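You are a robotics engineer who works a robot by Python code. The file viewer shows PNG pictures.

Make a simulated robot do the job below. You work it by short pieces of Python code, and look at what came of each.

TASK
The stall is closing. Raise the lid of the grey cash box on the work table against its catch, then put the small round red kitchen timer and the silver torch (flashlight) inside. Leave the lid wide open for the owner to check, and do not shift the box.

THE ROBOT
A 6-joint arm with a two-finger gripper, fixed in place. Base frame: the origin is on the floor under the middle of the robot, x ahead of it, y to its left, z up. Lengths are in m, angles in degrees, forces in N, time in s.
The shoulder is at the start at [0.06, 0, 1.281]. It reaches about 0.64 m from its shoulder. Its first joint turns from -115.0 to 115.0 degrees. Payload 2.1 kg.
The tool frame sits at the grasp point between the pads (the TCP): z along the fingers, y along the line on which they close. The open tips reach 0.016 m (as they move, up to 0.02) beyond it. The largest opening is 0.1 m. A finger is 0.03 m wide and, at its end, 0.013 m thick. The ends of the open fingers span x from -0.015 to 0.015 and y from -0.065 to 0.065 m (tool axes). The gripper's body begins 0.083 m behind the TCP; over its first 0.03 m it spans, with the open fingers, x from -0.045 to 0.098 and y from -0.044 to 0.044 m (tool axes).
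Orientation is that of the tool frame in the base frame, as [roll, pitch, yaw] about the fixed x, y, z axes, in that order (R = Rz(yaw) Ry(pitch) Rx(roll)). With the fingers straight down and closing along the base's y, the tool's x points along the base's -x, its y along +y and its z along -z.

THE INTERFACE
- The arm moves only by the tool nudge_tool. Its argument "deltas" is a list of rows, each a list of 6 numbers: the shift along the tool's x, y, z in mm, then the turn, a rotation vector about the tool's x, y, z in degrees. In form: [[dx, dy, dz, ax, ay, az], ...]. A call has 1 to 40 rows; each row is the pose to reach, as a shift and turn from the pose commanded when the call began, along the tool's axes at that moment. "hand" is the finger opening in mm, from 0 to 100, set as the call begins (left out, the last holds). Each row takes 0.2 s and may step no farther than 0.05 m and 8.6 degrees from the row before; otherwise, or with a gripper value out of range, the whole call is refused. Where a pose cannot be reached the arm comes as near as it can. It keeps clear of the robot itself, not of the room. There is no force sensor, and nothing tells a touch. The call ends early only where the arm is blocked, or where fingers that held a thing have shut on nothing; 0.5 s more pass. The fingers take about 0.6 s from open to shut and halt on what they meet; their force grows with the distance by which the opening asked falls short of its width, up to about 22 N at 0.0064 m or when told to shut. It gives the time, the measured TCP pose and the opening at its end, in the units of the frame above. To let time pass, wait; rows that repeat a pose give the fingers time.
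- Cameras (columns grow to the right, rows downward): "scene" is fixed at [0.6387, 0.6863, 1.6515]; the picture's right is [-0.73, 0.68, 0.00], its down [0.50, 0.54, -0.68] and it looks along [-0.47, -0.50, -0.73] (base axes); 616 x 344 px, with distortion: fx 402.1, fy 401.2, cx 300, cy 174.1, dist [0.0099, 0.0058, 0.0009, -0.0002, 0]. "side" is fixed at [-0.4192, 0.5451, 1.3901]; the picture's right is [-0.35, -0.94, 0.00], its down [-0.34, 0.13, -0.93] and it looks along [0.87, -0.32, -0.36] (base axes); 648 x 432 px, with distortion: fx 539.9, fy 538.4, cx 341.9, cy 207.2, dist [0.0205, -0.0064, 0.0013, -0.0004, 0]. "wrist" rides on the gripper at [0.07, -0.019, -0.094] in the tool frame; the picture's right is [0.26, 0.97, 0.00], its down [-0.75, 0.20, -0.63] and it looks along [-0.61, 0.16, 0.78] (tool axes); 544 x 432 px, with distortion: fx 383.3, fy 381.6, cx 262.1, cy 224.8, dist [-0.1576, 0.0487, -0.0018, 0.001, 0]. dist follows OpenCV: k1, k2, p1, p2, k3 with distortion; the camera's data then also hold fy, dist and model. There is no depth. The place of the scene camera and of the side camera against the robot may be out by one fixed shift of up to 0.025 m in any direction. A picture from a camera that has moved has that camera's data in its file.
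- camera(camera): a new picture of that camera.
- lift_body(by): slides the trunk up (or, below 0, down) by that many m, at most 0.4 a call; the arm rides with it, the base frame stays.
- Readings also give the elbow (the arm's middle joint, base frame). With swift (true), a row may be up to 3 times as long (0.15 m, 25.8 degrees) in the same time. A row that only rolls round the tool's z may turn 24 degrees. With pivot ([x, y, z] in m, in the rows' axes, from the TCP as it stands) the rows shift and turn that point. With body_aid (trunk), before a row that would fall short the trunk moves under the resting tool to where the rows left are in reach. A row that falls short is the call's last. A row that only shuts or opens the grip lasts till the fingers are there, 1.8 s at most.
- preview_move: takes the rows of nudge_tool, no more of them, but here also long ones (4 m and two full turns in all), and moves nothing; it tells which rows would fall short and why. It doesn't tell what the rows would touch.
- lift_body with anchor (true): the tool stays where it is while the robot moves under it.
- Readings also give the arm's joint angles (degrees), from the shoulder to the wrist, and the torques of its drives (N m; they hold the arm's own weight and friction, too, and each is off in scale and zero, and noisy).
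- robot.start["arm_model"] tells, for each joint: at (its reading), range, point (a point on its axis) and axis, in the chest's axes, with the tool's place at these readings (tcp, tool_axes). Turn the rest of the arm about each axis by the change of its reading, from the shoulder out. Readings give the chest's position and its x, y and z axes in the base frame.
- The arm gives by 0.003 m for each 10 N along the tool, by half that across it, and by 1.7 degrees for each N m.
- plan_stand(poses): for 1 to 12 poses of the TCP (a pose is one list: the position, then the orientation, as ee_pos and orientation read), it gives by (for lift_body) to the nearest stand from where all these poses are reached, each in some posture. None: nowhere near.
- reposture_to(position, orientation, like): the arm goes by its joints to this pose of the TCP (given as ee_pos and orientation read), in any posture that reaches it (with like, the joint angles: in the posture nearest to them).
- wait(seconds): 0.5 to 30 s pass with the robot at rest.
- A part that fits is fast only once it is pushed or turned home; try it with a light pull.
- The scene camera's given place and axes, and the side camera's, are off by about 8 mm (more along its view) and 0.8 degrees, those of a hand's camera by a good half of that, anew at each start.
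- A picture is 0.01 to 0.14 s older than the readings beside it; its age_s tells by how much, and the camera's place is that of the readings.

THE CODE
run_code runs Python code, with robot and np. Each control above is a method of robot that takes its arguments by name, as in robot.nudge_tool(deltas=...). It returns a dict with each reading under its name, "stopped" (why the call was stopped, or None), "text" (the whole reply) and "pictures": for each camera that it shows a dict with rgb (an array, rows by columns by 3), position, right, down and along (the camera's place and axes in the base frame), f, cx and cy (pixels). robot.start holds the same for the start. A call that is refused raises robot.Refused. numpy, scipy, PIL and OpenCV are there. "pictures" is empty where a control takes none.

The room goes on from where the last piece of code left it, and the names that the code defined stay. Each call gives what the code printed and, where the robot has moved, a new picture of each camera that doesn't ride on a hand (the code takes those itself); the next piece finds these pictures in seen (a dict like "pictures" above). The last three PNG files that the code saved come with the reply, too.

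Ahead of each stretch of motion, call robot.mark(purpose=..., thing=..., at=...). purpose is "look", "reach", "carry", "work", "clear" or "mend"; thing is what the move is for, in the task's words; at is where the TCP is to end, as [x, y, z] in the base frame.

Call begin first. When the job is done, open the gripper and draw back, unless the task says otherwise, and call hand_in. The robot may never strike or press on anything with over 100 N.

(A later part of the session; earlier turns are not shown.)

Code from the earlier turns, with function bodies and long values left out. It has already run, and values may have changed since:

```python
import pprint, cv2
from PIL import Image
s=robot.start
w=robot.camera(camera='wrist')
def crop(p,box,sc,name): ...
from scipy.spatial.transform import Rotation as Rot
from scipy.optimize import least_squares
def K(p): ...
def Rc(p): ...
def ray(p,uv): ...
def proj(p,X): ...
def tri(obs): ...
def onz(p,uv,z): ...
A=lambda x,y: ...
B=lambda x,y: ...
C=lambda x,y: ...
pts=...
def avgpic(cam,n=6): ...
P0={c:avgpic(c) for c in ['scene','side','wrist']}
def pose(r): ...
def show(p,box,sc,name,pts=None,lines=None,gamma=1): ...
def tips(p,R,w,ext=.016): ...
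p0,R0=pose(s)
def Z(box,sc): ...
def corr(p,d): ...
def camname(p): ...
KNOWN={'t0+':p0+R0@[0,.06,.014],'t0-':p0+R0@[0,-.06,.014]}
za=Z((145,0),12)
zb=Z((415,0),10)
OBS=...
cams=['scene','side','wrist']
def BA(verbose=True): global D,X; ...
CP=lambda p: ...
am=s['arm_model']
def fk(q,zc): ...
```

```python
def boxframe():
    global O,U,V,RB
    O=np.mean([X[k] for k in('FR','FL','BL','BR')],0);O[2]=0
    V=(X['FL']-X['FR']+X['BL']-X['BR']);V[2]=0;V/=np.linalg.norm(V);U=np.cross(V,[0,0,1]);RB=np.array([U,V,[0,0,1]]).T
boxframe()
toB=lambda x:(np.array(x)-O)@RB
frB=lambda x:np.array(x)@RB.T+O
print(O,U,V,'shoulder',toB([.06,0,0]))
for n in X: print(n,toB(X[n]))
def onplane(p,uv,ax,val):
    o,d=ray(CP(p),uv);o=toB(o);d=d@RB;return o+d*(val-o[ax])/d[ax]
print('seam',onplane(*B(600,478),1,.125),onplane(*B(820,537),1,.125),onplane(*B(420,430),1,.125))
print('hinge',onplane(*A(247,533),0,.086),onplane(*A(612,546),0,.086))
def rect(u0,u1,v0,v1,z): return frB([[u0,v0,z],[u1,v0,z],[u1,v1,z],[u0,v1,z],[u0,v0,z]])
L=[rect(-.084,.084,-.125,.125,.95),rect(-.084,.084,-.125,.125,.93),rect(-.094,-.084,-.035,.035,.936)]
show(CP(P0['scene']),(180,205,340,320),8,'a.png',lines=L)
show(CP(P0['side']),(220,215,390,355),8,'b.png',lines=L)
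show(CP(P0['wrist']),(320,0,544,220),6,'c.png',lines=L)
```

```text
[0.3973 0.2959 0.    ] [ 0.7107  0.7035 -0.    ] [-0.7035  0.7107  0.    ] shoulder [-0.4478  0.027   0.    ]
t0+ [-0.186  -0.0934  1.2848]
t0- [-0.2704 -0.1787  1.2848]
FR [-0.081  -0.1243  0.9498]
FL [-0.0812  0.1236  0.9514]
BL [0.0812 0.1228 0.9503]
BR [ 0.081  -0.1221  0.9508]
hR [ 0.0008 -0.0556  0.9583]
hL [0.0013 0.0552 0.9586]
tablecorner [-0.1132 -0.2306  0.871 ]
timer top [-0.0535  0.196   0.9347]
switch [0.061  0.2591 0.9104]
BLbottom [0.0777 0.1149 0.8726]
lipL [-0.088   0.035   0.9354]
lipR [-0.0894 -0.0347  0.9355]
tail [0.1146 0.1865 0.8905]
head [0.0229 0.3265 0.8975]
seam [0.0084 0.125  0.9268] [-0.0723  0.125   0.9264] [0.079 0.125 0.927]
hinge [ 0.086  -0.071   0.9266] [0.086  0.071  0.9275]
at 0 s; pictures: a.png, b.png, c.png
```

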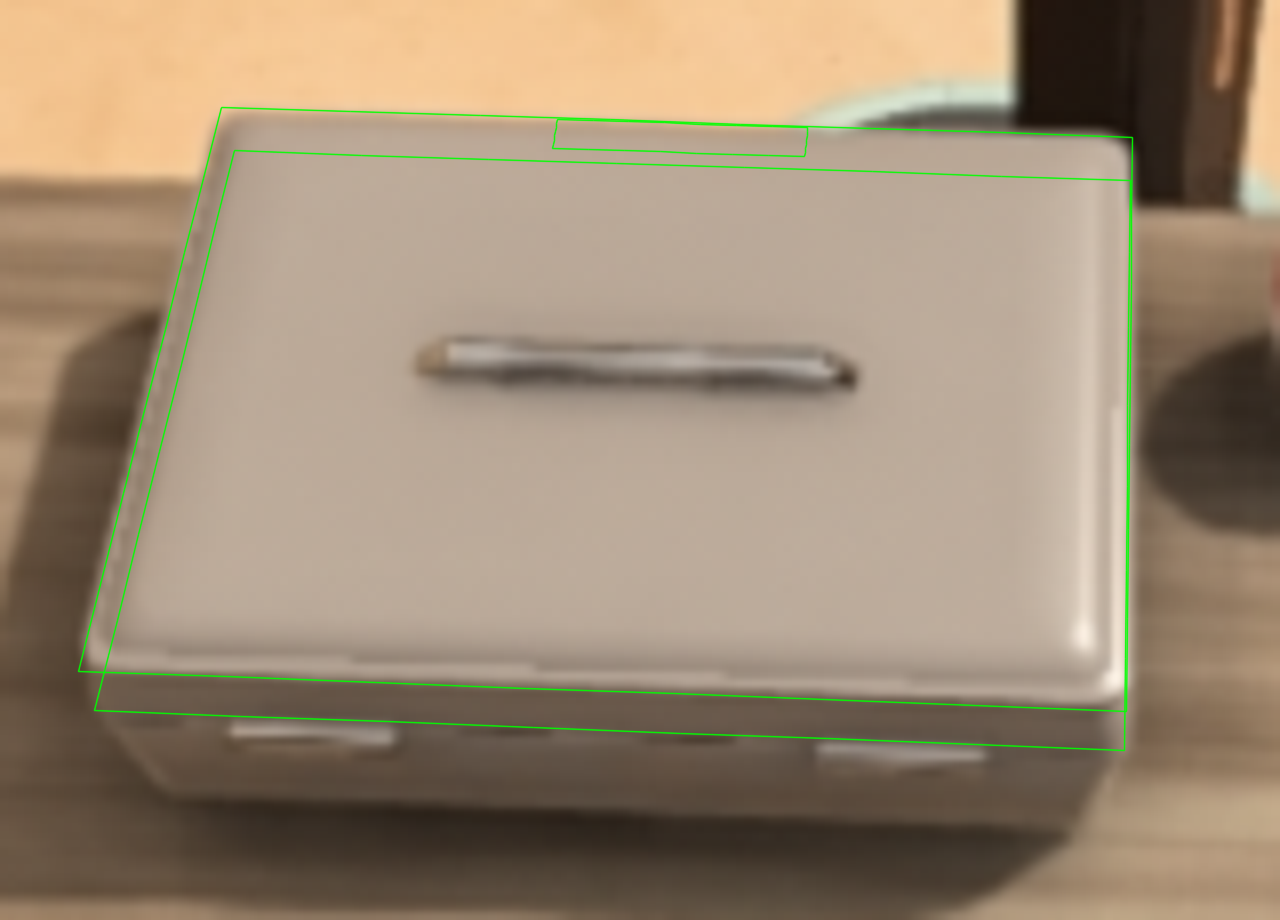

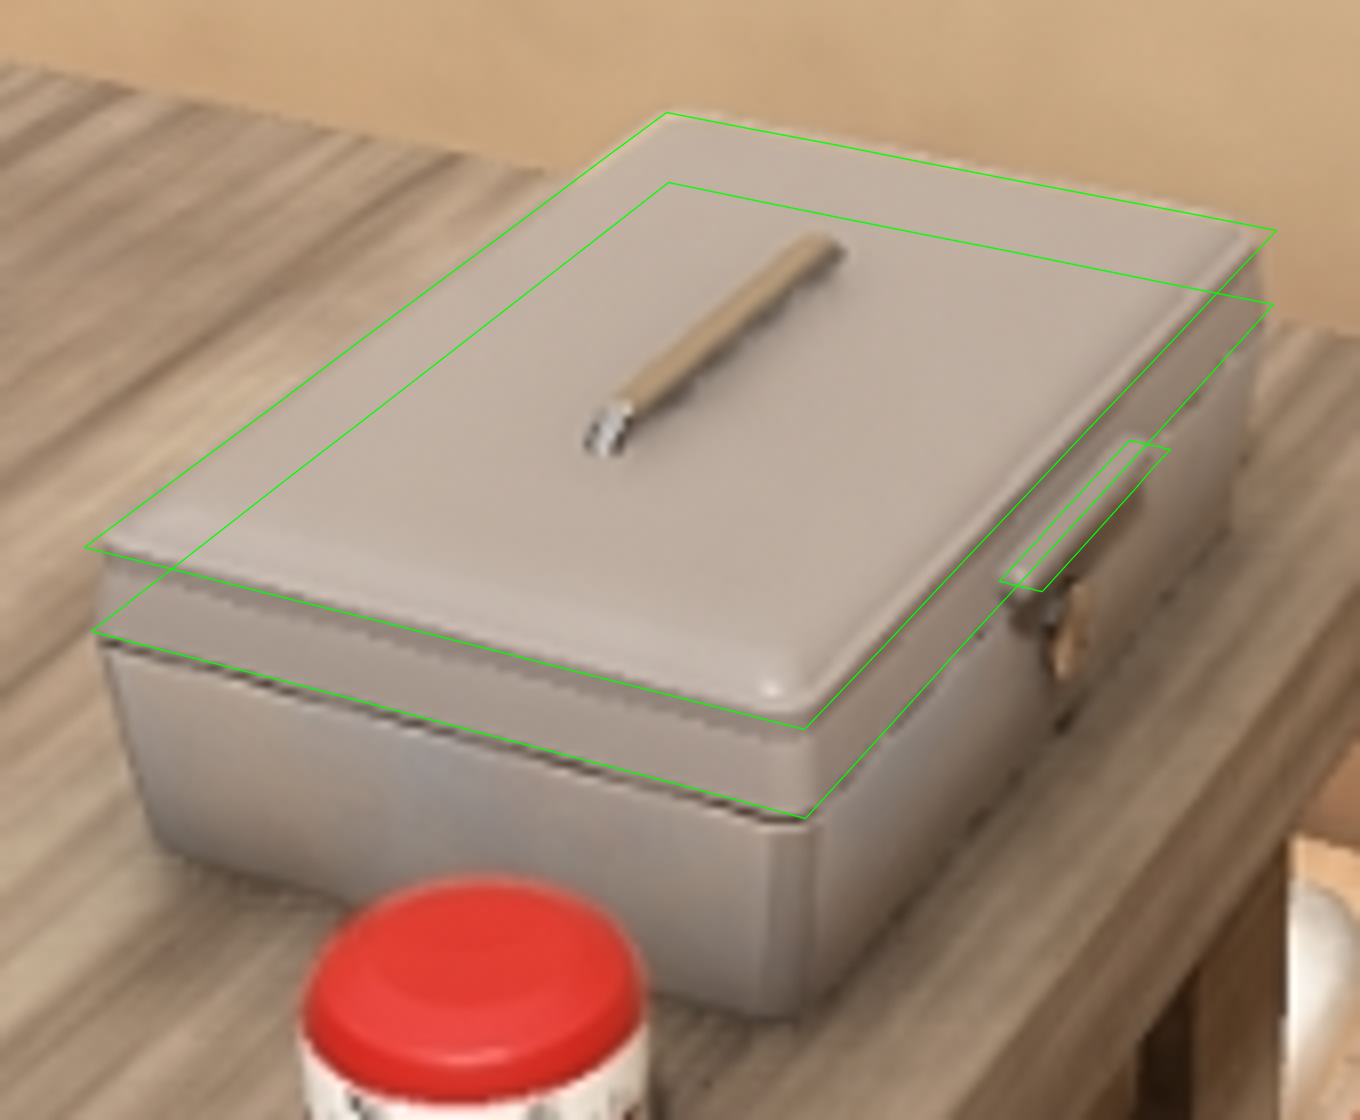

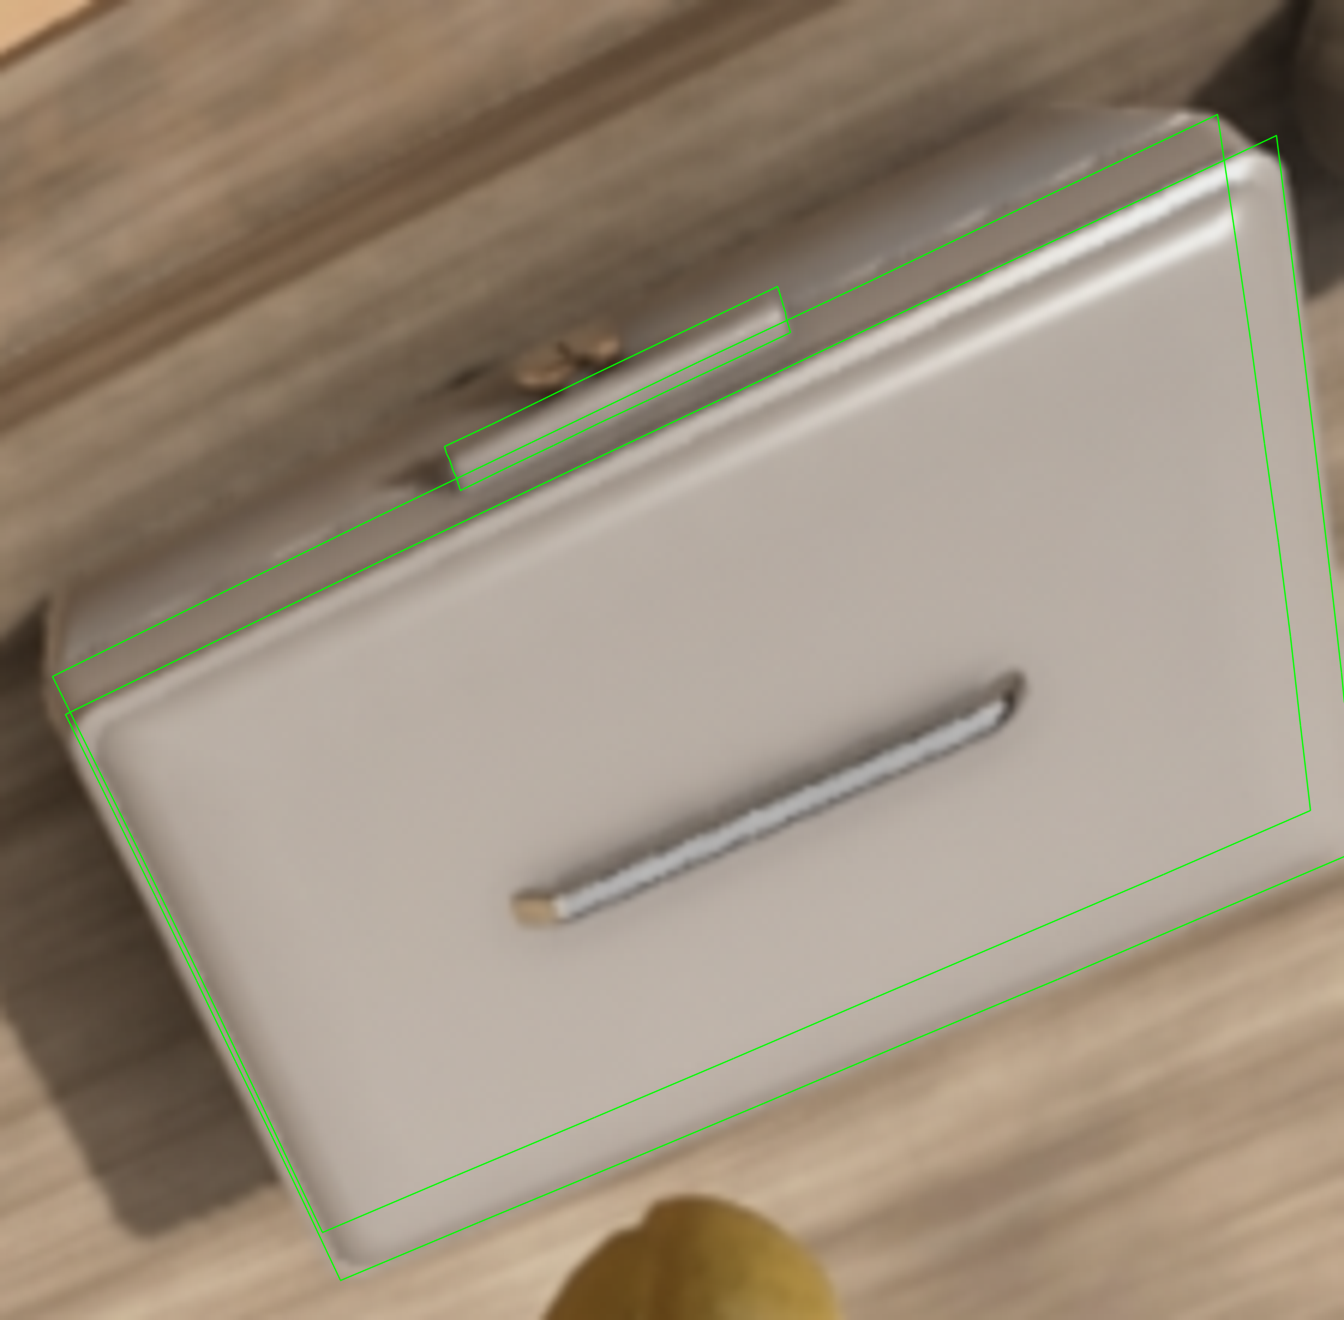

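```python
from scipy.spatial.transform import Slerp
from scipy.interpolate import PchipInterpolator
SH=np.array([.0614,-.0006])
def Rt(az,al,roll=0):
    a,b=np.radians([az,al]);u=np.array([np.cos(a),np.sin(a),0]);z=np.cos(b)*u-np.sin(b)*np.array([0,0,1.]);y=np.array([-u[1],u[0],0])
    return np.array([np.cross(y,z),y,z]).T@Rot.from_euler('z',roll,degrees=True).as_matrix()
def azof(p): return np.degrees(np.arctan2(p[1]-SH[1],p[0]-SH[0]))
def radof(p): return np.hypot(p[1]-SH[1],p[0]-SH[0])
def cyl(r,az,z): return np.array([SH[0]+r*np.cos(np.radians(az)),SH[1]+r*np.sin(np.radians(az)),z])
AZB=np.degrees(np.arctan2(U[1],U[0]))
CMD=[p0.copy(),R0.copy()]
def rows(path):
    p,R=CMD
    return [list(map(float,np.r_[R.T@(q-p)*1000,Rot.from_matrix(R.T@Q).as_rotvec(degrees=True)])) for q,Q in path]
def steps(path):
    pp=[tuple(CMD)]+list(path)
    return max(np.linalg.norm(a[0]-b[0]) for a,b in zip(pp,pp[1:])),max(np.degrees(Rot.from_matrix(a[1].T@b[1]).magnitude()) for a,b in zip(pp,pp[1:]))
def go(path,hand=None,**kw):
    global last
    if hand is not None: kw['hand']=hand
    r=robot.nudge_tool(deltas=rows(path),**kw);last=r
    p,R=pose(r);e=p-path[-1][0]
    print(r['text']);print('err mm',e@RB*1000,'deg',Rot.from_matrix(path[-1][1].T@R).as_rotvec(degrees=True),'box',toB(p))
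    CMD[:]=[path[-1][0].copy(),path[-1][1].copy()] if r['stopped'] is None else [p,R]
    return r
def prev(path):
    print(steps(path));r=robot.preview_move(deltas=rows(path));print(r['text']);return r
sm=lambda t:(lambda t:t*t*(3-2*t))(np.clip(t,0,1))
def ori(R): return list(map(float,Rot.from_matrix(R).as_euler('xyz',degrees=True)))
HU,HZ=.085,.927
CC=np.array([-.010,0,.015])
def lidpose(th,rho,h,al,v=0):
    t=np.radians(th);c=frB([HU-rho*np.cos(t)+h*np.sin(t),v,HZ+rho*np.sin(t)+h*np.cos(t)]);R=Rt(AZB,al)
    return c-R@CC,R
pre=lidpose(0,.1735+.028,-.004,22)
print(pre[0],radof(pre[0]),azof(pre[0]),AZB)
def approach(n=18):
    out=[]
    for i in range(1,n+1):
        t=sm(i/n)
        az=azof(p0)+(azof(pre[0])-azof(p0))*t
        p=cyl(radof(p0)+(radof(pre[0])-radof(p0))*t+.025*np.sin(np.pi*t),az,p0[2]+(pre[0][2]-p0[2])*t)
        out.append((p,Rt(az+(AZB-azof(pre[0]))*sm((t-.7)/.3),90+(22-90)*t,azof(p0)*(1-t))))
    return out
print(ori(Rt(azof(p0),90,azof(p0))))
ap=approach()
r=prev(ap+[lidpose(0,.1735,-.008,18)]+[lidpose(t,.1735,-.002,18) for t in range(0,115,10)])
print({k:v for k,v in r.items() if k!='text'})
```

```text
[0.3019 0.2015 0.9193] 0.3141633149113786 40.038269670496945 44.70446596410302
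[180.0, 0.0, 180.0]
(np.float64(0.03495277561978681), np.float64(6.508487029682886))
would fall short: row 13, 14, 15, 16, 17, 18, 19, 20, 21, 22 (row 13: the arm would meet the robot's body; short by 0.005 m and 1.0 degrees; another posture of the arm reaches the last pose; with body_aid the robot looks for a place from which the rows are in reach)
{'stopped': None, 'would fall short': "row 13, 14, 15, 16, 17, 18, 19, 20, 21, 22 (row 13: the arm would meet the robot's body; short by 0.005 m and 1.0 degrees; another posture of the arm reaches the last pose; with body_aid the robot looks for a place from which the rows are in reach)", 'pictures': {}}
at 0 s; pictures: scene, side
```

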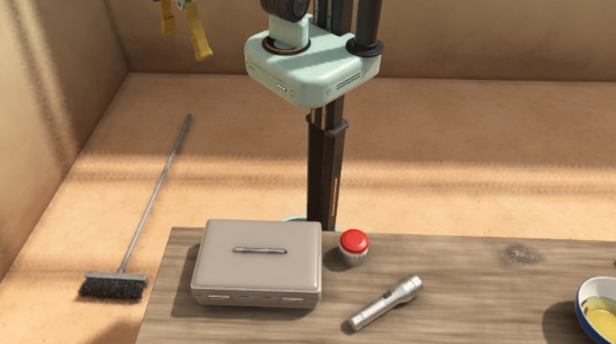

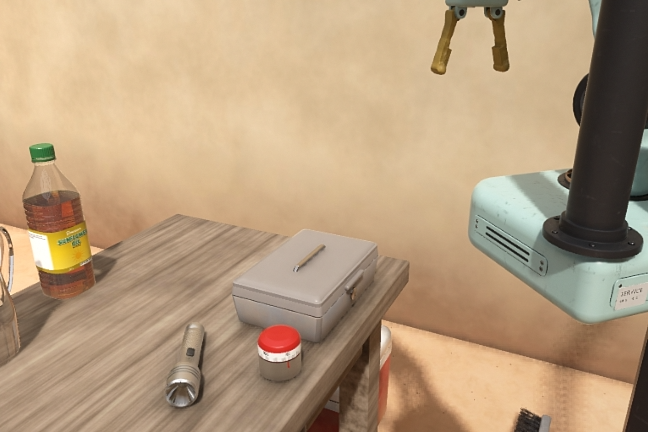

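```python
def P6(p,R): return list(map(float,p))+ori(R)
for al in (10,15,20,25,30,35):
    ps=[lidpose(0,.1735+.012,-.008,al+4),lidpose(0,.1735,-.008,al),lidpose(20,.1735,-.002,al),lidpose(50,.1735,-.002,al),lidpose(105,.1735,-.002,al)]
    print(al,robot.plan_stand(poses=[P6(*p) for p in ps])['text'])
tg=np.array([.25,.53,.895])
for al in (45,48,50,52,55):
    print('torch',al,robot.plan_stand(poses=[P6(tg,Rt(azof(tg),al))])['text'])
def ik(p,R,zc,q0=None):
    q0=np.array(q0 if q0 is not None else [-azof(p),30,0,90,0,10,0],float)
    def f(q):
        a,b,_=fk(q,zc);return np.r_[(a-p)*10,Rot.from_matrix(R.T@b).as_rotvec(),(q-q0)*1e-5]
    so=least_squares(f,q0);return so.x,np.linalg.norm(so.fun[:6])
for zc in (.85,.88,.92,.96,1.0,1.04,1.07):
    print(zc)
    for al in (20,25,30,35):
        print('  ',al,*[np.round(ik(*pp,zc)[0][[1,3,5]]) for pp in (lidpose(0,.1735,-.008,al),lidpose(20,.1735,-.002,al),lidpose(40,.1735,-.002,al),lidpose(105,.1735,-.002,al))])
```

```text
10 by: None
15 by: 0.0
20 by: 0.0
25 by: 0.0
30 by: 0.0
35 by: 0.0
torch 45 by: None
torch 48 by: None
torch 50 by: None
torch 52 by: None
torch 55 by: None
0.85
   20 [-22. 141.  14.] [-23. 123.  14.] [-14. 102.  24.] [44. 16. 39.]
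   25 [-21. 136.  10.] [-21. 117.  22.] [-11.  93.  34.] [43. 16. 40.]
   30 [-20. 129.  14.] [-18. 109.  30.] [-7. 84. 44.] [42. 16. 42.]
   35 [-18. 123.  22.] [-15. 101.  39.] [-2. 73. 55.] [42. 16. 43.]
0.88
   20 [-17. 147. -23.] [-22. 131.  10.] [-15. 111.  17.] [45. 16. 42.]
   25 [-18. 142.  13.] [-21. 125.  15.] [-13. 103.  26.] [45. 16. 43.]
   30 [-18. 136.   9.] [-19. 118.  23.] [-10.  95.  35.] [44. 16. 45.]
   35 [-17. 130.  14.] [-16. 111.  31.] [-6. 86. 45.] [44. 16. 46.]
0.92
   20 [ -8. 154. -37.] [-18. 140. -15.] [-14. 122.   9.] [48. 16. 45.]
   25 [-11. 149. -25.] [-18. 135.   9.] [-13. 115.  15.] [47. 16. 47.]
   30 [-12. 144.  14.] [-17. 128.  13.] [-11. 108.  24.] [47. 16. 48.]
   35 [-12. 138.   8.] [-15. 122.  20.] [ -8. 100.  34.] [46. 16. 49.]
0.96
   20 [  6. 158. -54.] [-12. 148. -28.] [-12. 131.  12.] [37. 48. 26.]
   25 [  0. 154. -40.] [-13. 143. -17.] [-11. 125.   8.] [48. 21. 47.]
   30 [ -3. 150. -28.] [-14. 137.   9.] [-10. 118.  14.] [50. 16. 50.]
   35 [ -5. 145. -16.] [-13. 131.  10.] [ -8. 111.  23.] [49. 16. 52.]
1.0
   20 [ 22. 159. -70.] [ -1. 153. -43.] [ -6. 138. -23.] [34. 63. 13.]
   25 [ 15. 157. -56.] [ -5. 149. -30.] [ -7. 133. -13.] [38. 52. 26.]
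   30 [  9. 154. -43.] [ -7. 144. -19.] [ -7. 127.   7.] [46. 31. 43.]
   35 [  5. 149. -30.] [ -8. 139.   9.] [ -6. 121.  12.] [53. 16. 53.]
1.04
   20 [ 38. 156. -84.] [ 13. 156. -59.] [  2. 144. -36.] [35. 73.  5.]
   25 [ 31. 156. -71.] [  7. 153. -45.] [ -1. 139. -25.] [37. 64. 14.]
   30 [ 24. 154. -58.] [  3. 149. -32.] [ -2. 134. -14.] [41. 53. 27.]
   35 [ 18. 151. -45.] [  0. 144. -21.] [ -2. 129.   7.] [48. 34. 43.]
1.07
   20 [ 50. 152. -92.] [ 24. 156. -70.] [ 10. 146. -46.] [38. 78. -7.]
   25 [ 42. 153. -80.] [ 17. 154. -57.] [  6. 143. -34.] [38. 71.  7.]
   30 [ 35. 153. -68.] [ 12. 151. -43.] [  4. 138. -23.] [40. 62. 18.]
   35 [ 29. 151. -55.] [  8. 147. -31.] [  2. 133. -12.] [45. 49. 32.]
at 0 s; pictures: scene, side
```

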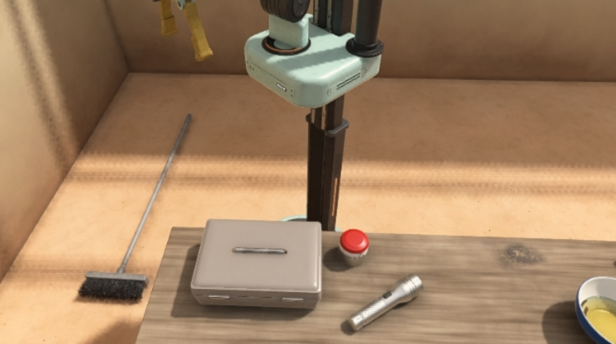

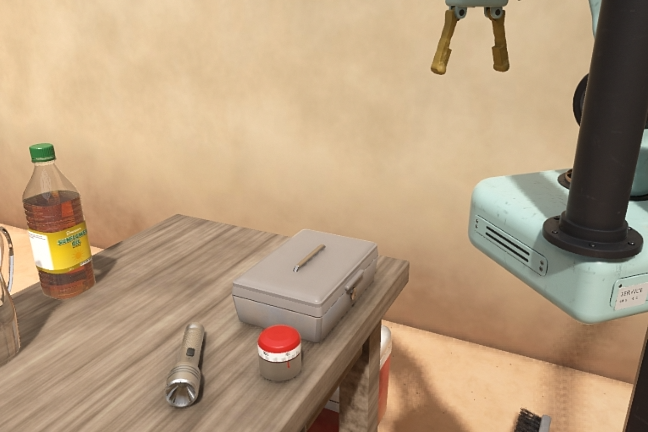

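```python
def pv(path,dz=0):
    r=robot.preview_move(deltas=rows([(p+[0,0,dz],R) for p,R in path]));return r['text']
mid=cyl(.40,40,1.0)
for dz in (-.04,0,.05,.1):
    for al in (15,20,25,30):
        path=[(mid,Rt(40,45)),lidpose(0,.1735+.012,-.008,al+6),lidpose(0,.1735,-.008,al)]+[lidpose(t,.1735,-.002,al) for t in (5,10,20,30,50,80,100)]
        print(dz,al,pv(path,dz)[:170])
for zc in (1.03,1.06,1.09):
  for al in (40,44,47,50,52):
    print('torch',zc,al,pv([(cyl(.4,60,.95),Rt(60,80)),(tg,Rt(azof(tg),al))],1.2806-zc)[:220])
print(radof(tg))
```

```text
-0.04 15 would fall short: row 1, 2, 3, 4, 5, 6, 7, 8, 9, 10 (row 1: the arm can't take that pose from this posture; short by 0.174 m and 26.0 degrees; another posture of the arm 
-0.04 20 would fall short: row 1, 2, 3, 4, 5, 6, 7, 8, 9, 10 (row 1: the arm can't take that pose from this posture; short by 0.174 m and 26.0 degrees; another posture of the arm 
-0.04 25 would fall short: row 1, 2, 3, 4, 5, 6, 7, 8, 9, 10 (row 1: the arm can't take that pose from this posture; short by 0.174 m and 26.0 degrees; another posture of the arm 
-0.04 30 would fall short: row 1, 2, 3, 4, 5, 6, 7, 8, 9, 10 (row 1: the arm can't take that pose from this posture; short by 0.174 m and 26.0 degrees; another posture of the arm 
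0 15 would fall short: row 1, 2, 3, 4, 5, 6, 7, 8, 9 (row 1: the arm can't take that pose from this posture; short by 0.145 m and 23.0 degrees; another posture of the arm reac
0 20 would fall short: row 1, 2, 3, 4, 5, 6, 7, 8, 9 (row 1: the arm can't take that pose from this posture; short by 0.145 m and 23.0 degrees; another posture of the arm reac
0 25 would fall short: row 1, 2, 3, 4, 5, 6, 7, 8, 9, 10 (row 1: the arm can't take that pose from this posture; short by 0.145 m and 23.0 degrees; another posture of the arm 
0 30 would fall short: row 1, 2 (row 1: the arm can't take that pose from this posture; short by 0.145 m and 23.0 degrees; another posture of the arm reaches the last pose; wi
0.05 15 would fall short: row 1, 6 (row 1: the arm can't take that pose from this posture; short by 0.105 m and 19.0 degrees; another posture of the arm reaches the last pose; wi
0.05 20 would fall short: row 1, 6, 7 (row 1: the arm can't take that pose from this posture; short by 0.105 m and 19.0 degrees; another posture of the arm reaches the last pose;
0.05 25 would fall short: row 1 (row 1: the arm can't take that pose from this posture; short by 0.105 m and 19.0 degrees; another posture of the arm reaches the last pose; with 
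0.05 30 would fall short: row 1 (row 1: the arm can't take that pose from this posture; short by 0.105 m and 19.0 degrees; another posture of the arm reaches the last pose; with 
0.1 15 would fall short: row 2, 3, 4, 5, 6 (row 2: the arm would meet the robot's body; short by 0.021 m and 5.0 degrees; another posture of the arm reaches the last pose; with 
0.1 20 would fall short: row 2, 3, 4, 5 (row 2: the arm would meet the robot's body; short by 0.014 m and 2.0 degrees; another posture of the arm reaches the last pose; with bod
0.1 25 would fall short: row 3, 4, 5 (row 3: the arm would meet the robot's body; short by 0.01 m and 6.0 degrees; another posture of the arm reaches the last pose; with body_ai
0.1 30 every row is in reach
torch 1.03 40 every row is in reach
torch 1.03 44 every row is in reach
torch 1.03 47 every row is in reach
torch 1.03 50 every row is in reach
torch 1.03 52 would fall short: row 2 (row 2: the arm is stretched; short by 0.008 m and 1.0 degrees; no clear posture reaches the last pose from here; it does with the tool turned by [14.0, -5.0, 0.0] degrees about the base axes; wit
torch 1.06 40 every row is in reach
torch 1.06 44 every row is in reach
torch 1.06 47 every row is in reach
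torch 1.06 50 every row is in reach
torch 1.06 52 every row is in reach
torch 1.09 40 every row is in reach
torch 1.09 44 every row is in reach
torch 1.09 47 every row is in reach
torch 1.09 50 every row is in reach
torch 1.09 52 would fall short: row 2 (row 2: the arm is stretched; short by 0.005 m and 1.0 degrees; no clear posture reaches the last pose from here; it does with the tool turned by [14.0, -5.0, 0.0] degrees about the base axes; wit
0.5631219406132211
at 0 s; pictures: scene, side
```

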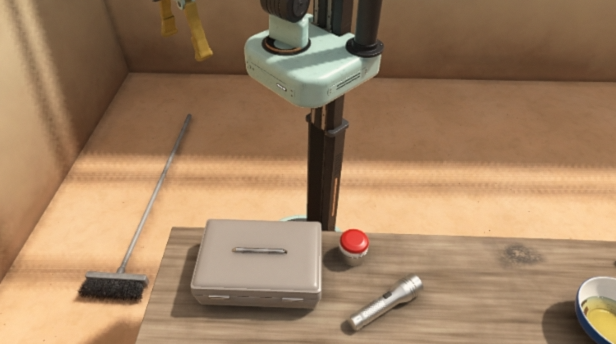

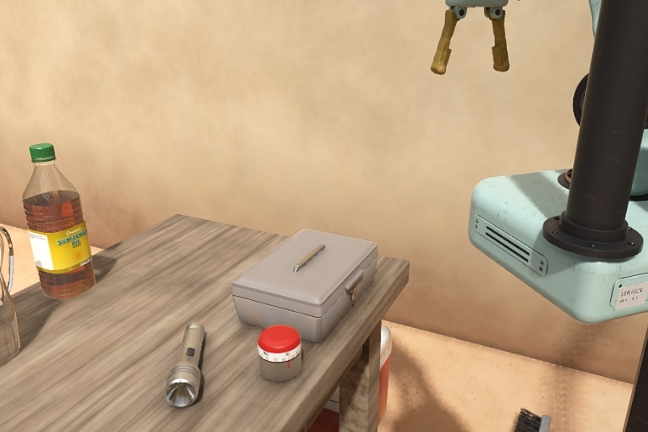

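```python
def approach(end,al_end,n=14):
    out=[]
    for i in range(1,n+1):
        t=sm(i/n)
        az=azof(p0)+(azof(end)-azof(p0))*t
        p=cyl(radof(p0)+(radof(end)-radof(p0))*t,az,p0[2]+(end[2]-p0[2])*t)
        out.append((p,Rt(az,90+(al_end-90)*t,azof(p0)*(1-t))))
    return out
for dz in (-.06,-.03,0,.03,.06):
    for al in (15,20,25,30):
        a=approach(cyl(.33,40.3,.925+dz),45,10)
        path=[lidpose(0,.1735+.008,-.008,al+6),lidpose(0,.1735,-.008,al)]+[lidpose(t,.1735,-.002,al) for t in (5,10,20,30,50,80,100)]
        print(dz,al,pv(a+[(p+[0,0,dz],R) for p,R in path])[:150])
```

```text
-0.06 15 would fall short: row 11, 12, 13, 14 (row 11: the arm would meet the robot's body; short by 0.002 m and 5.0 degrees; another posture of the arm reache
-0.06 20 would fall short: row 12 (row 12: the arm would meet the robot's body; short by 0.008 m and 6.0 degrees; another posture of the arm reaches the last p
-0.06 25 every row is in reach
-0.06 30 every row is in reach
-0.03 15 would fall short: row 12 (row 12: the arm would meet the robot's body; short by 0.004 m and 3.0 degrees; another posture of the arm reaches the last p
-0.03 20 every row is in reach
-0.03 25 every row is in reach
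-0.03 30 every row is in reach
0 15 every row is in reach
0 20 every row is in reach
0 25 every row is in reach
0 30 every row is in reach
0.03 15 every row is in reach
0.03 20 every row is in reach
0.03 25 every row is in reach
0.03 30 every row is in reach
0.06 15 would fall short: row 11, 12, 13, 14, 15, 16 (row 11: the arm would meet the robot's body; short by 0.006 m and 14.0 degrees; another posture of the a
0.06 20 would fall short: row 11, 12, 13, 14, 15 (row 11: the arm would meet the robot's body; short by 0.004 m and 8.0 degrees; another posture of the arm re
0.06 25 every row is in reach
0.06 30 every row is in reach
at 0 s; pictures: scene, side
```

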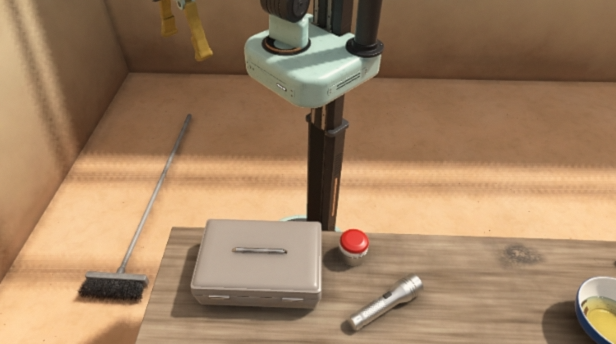

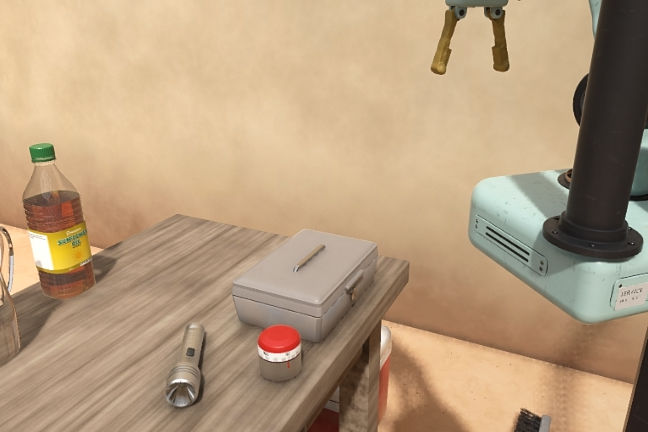

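```python
end=cyl(.315,40.0,.925)
a=approach(end,45,14)
t=pv(a);print(t,steps(a))
if t.startswith('every'):
    robot.mark(purpose='reach',thing='lid of the grey cash box',at=list(map(float,end)))
    r1=go(a,hand=38)
    P1={c:avgpic(c,4) for c in cams}
    p1,R1=pose(r1)
    L=[rect(-.082,.082,-.124,.124,.95),rect(-.082,.082,-.124,.124,.927),rect(-.090,-.082,-.035,.035,.933)]
    T=tips(p1,R1,r1['gripper_width'],.02)
    show(CP(P1['scene']),(150,0,450,344),3.5,'a.png',lines=T)
    show(CP(P1['side']),(220,120,560,380),4,'b.png',lines=T)
    show(CP(P1['wrist']),(0,0,544,432),2.5,'c.png',lines=L+T)
```

```text
every row is in reach (np.float64(0.04366632426126246), np.float64(6.3781923161111935))
t: 3.3
ee_pos: [0.3033, 0.2016, 0.9261]
orientation: [179.9, 44.9, -140.1]
gripper_width: 0.0379
joint angles: [-38.9, 83.8, 0.0, 122.1, -0.8, -70.8, -0.4]
joint torques: [0.1, -6.86, -0.6, 0.11, -0.11, -0.81, -0.1]
elbow: [0.2304, 0.1391, 1.2746]
joints allow a turn about the tool's z of: [170.0, -170.0]
trunk travel left (down, up): [-0.916, 0.074]
chest position: [0.0013, -0.0002, 1.2806]
chest axes: [[1.0, 0.0, 0.0001], [0.0, 1.0, -0.0003], [-0.0001, 0.0003, 1.0]]
err mm [ 0.228  -0.6169  1.1   ] deg [-0.0294  0.0999  0.0709] box [-0.1331 -0.0009  0.9261]
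at 3 s; pictures: scene, side, a.png, b.png, c.png
```

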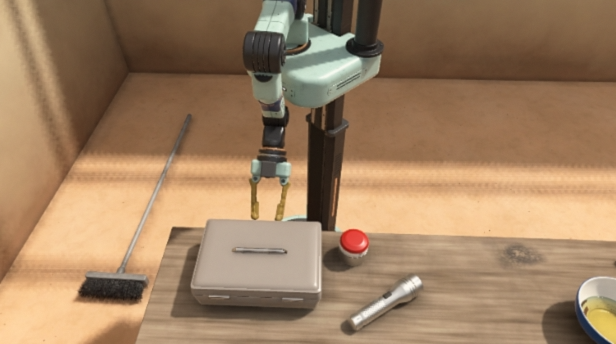

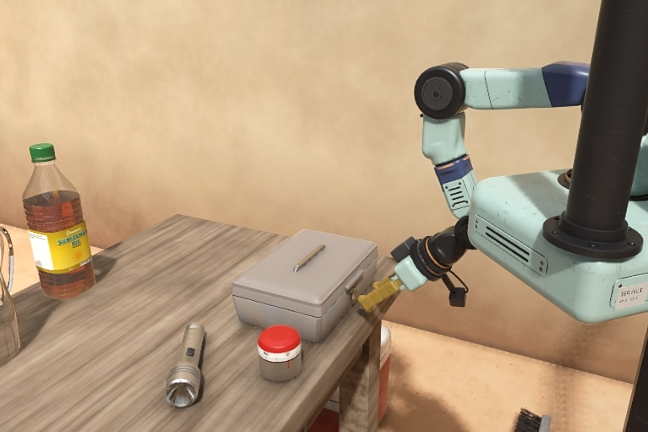

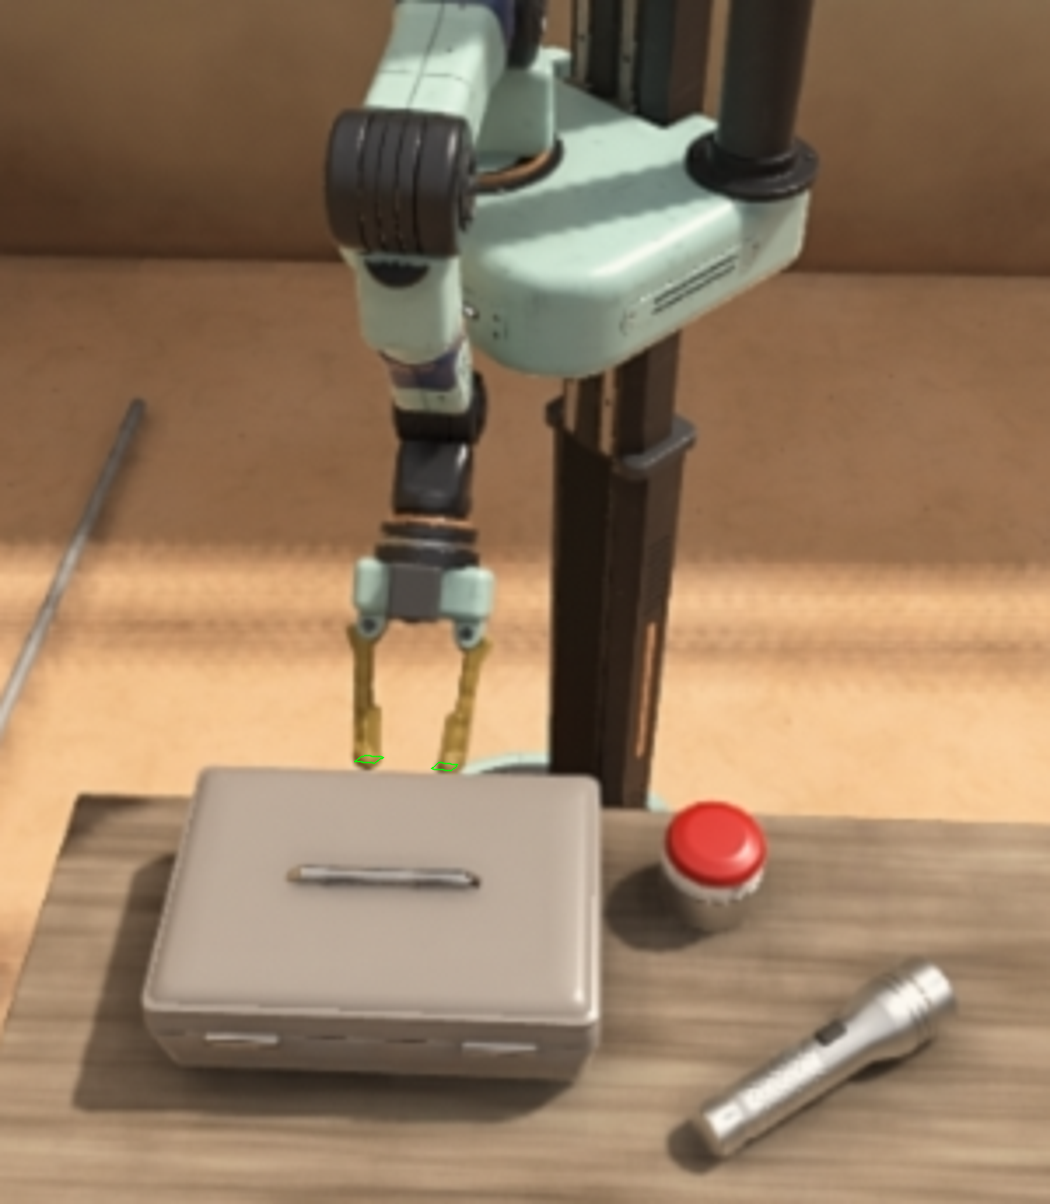

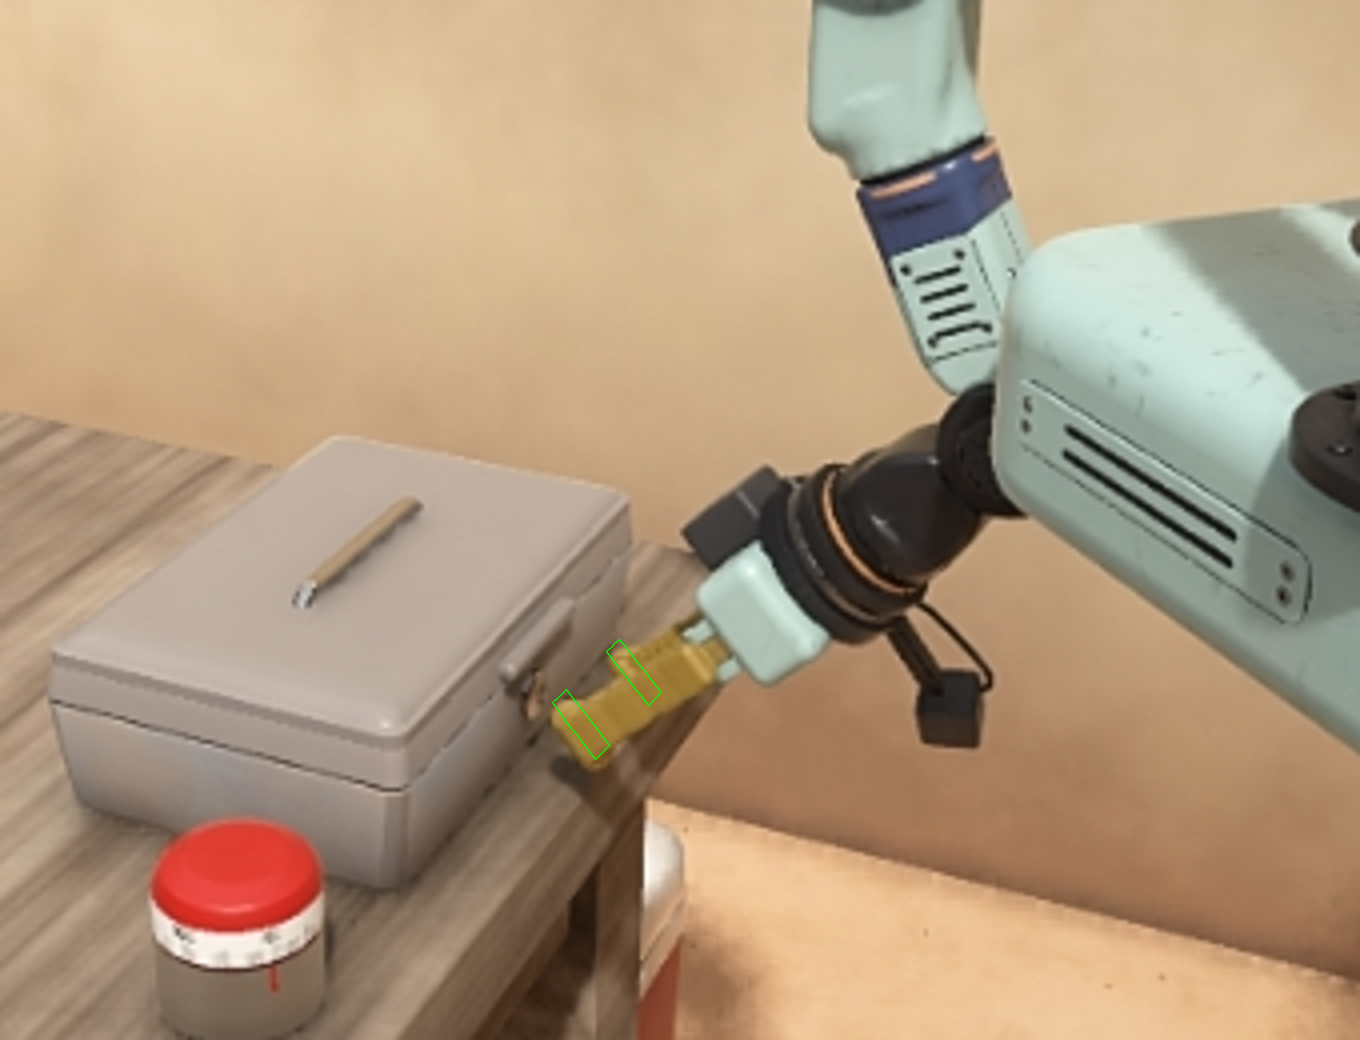

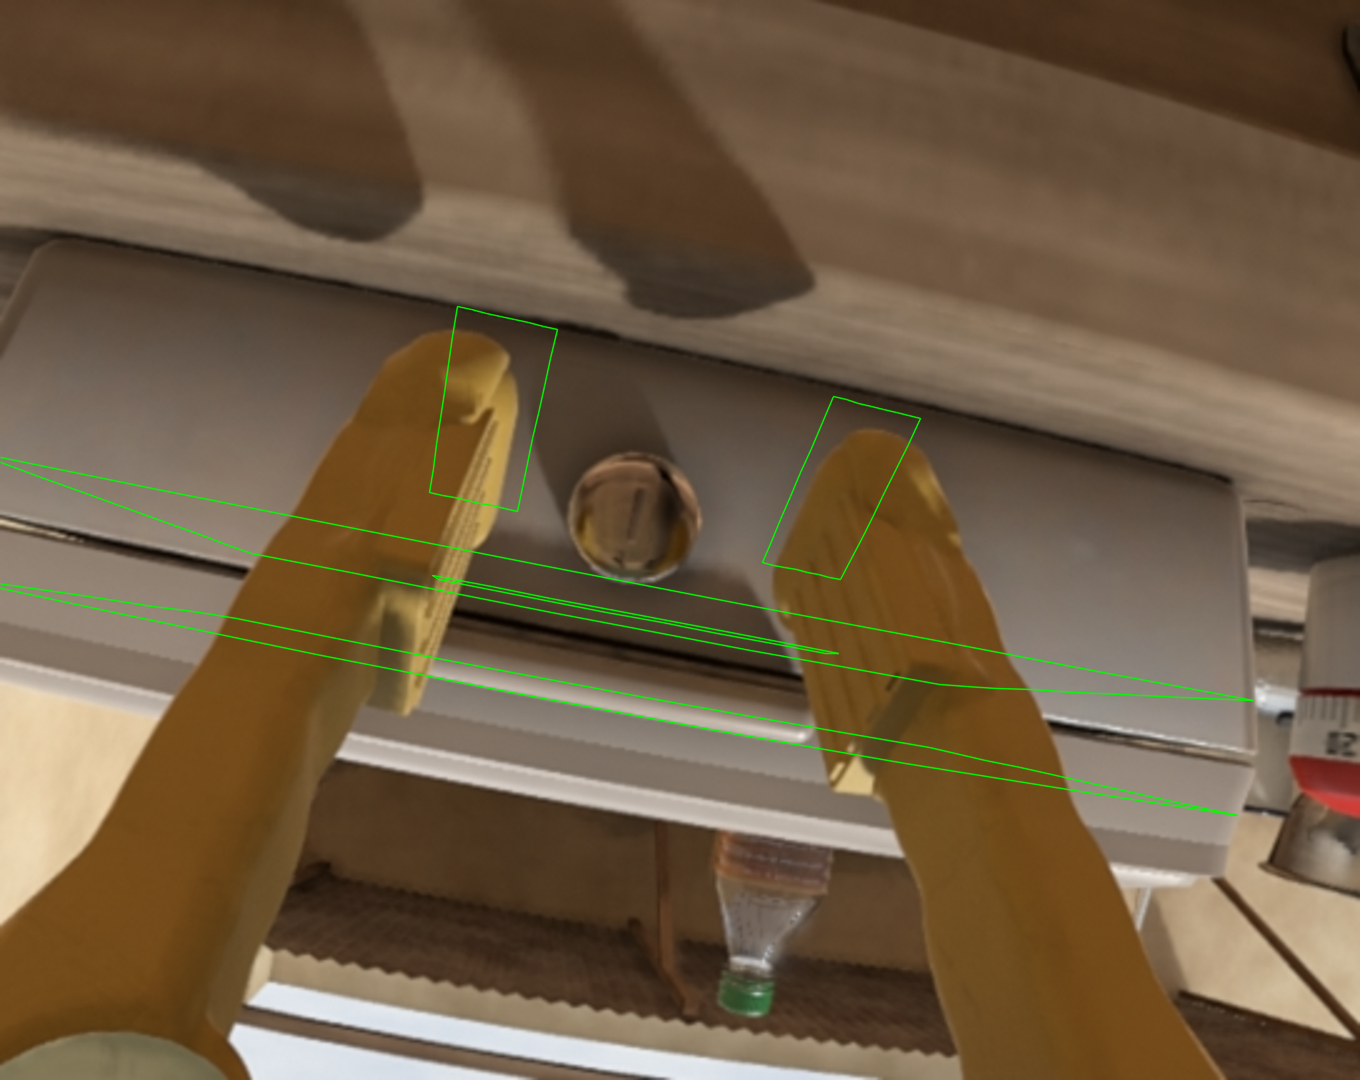

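```python
show(P1['scene'],(235,150,305,230),14,'a.png')
show(P1['side'],(325,240,435,325),12,'b.png')
show(P1['wrist'],(120,110,400,350),5,'c.png',gamma=.7)
print({k:v for k,v in P1['wrist'].items() if k!='rgb'})
for P,(p,R) in((P0,(p0,R0)),(P1,(p1,R1))): print(R.T@(P['wrist']['position']-p))
```

```text
{'position': array([0.2246, 0.1103, 0.9426]), 'right': array([-0.7611,  0.6229, -0.181 ]), 'down': array([-0.0609,  0.2092,  0.976 ]), 'along': array([ 0.6458,  0.7538, -0.1213]), 'f': 383.3, 'cx': 262.1, 'cy': 224.8, 'fy': 381.6, 'dist': array([-0.1576,  0.0487, -0.0018,  0.001 ,  0.    ]), 'model': 'radial', 'age_s': 0.021}
[ 0.0714 -0.0179 -0.095 ]
[ 0.0726 -0.0194 -0.0957]
at 3 s; pictures: a.png, b.png, c.png
```

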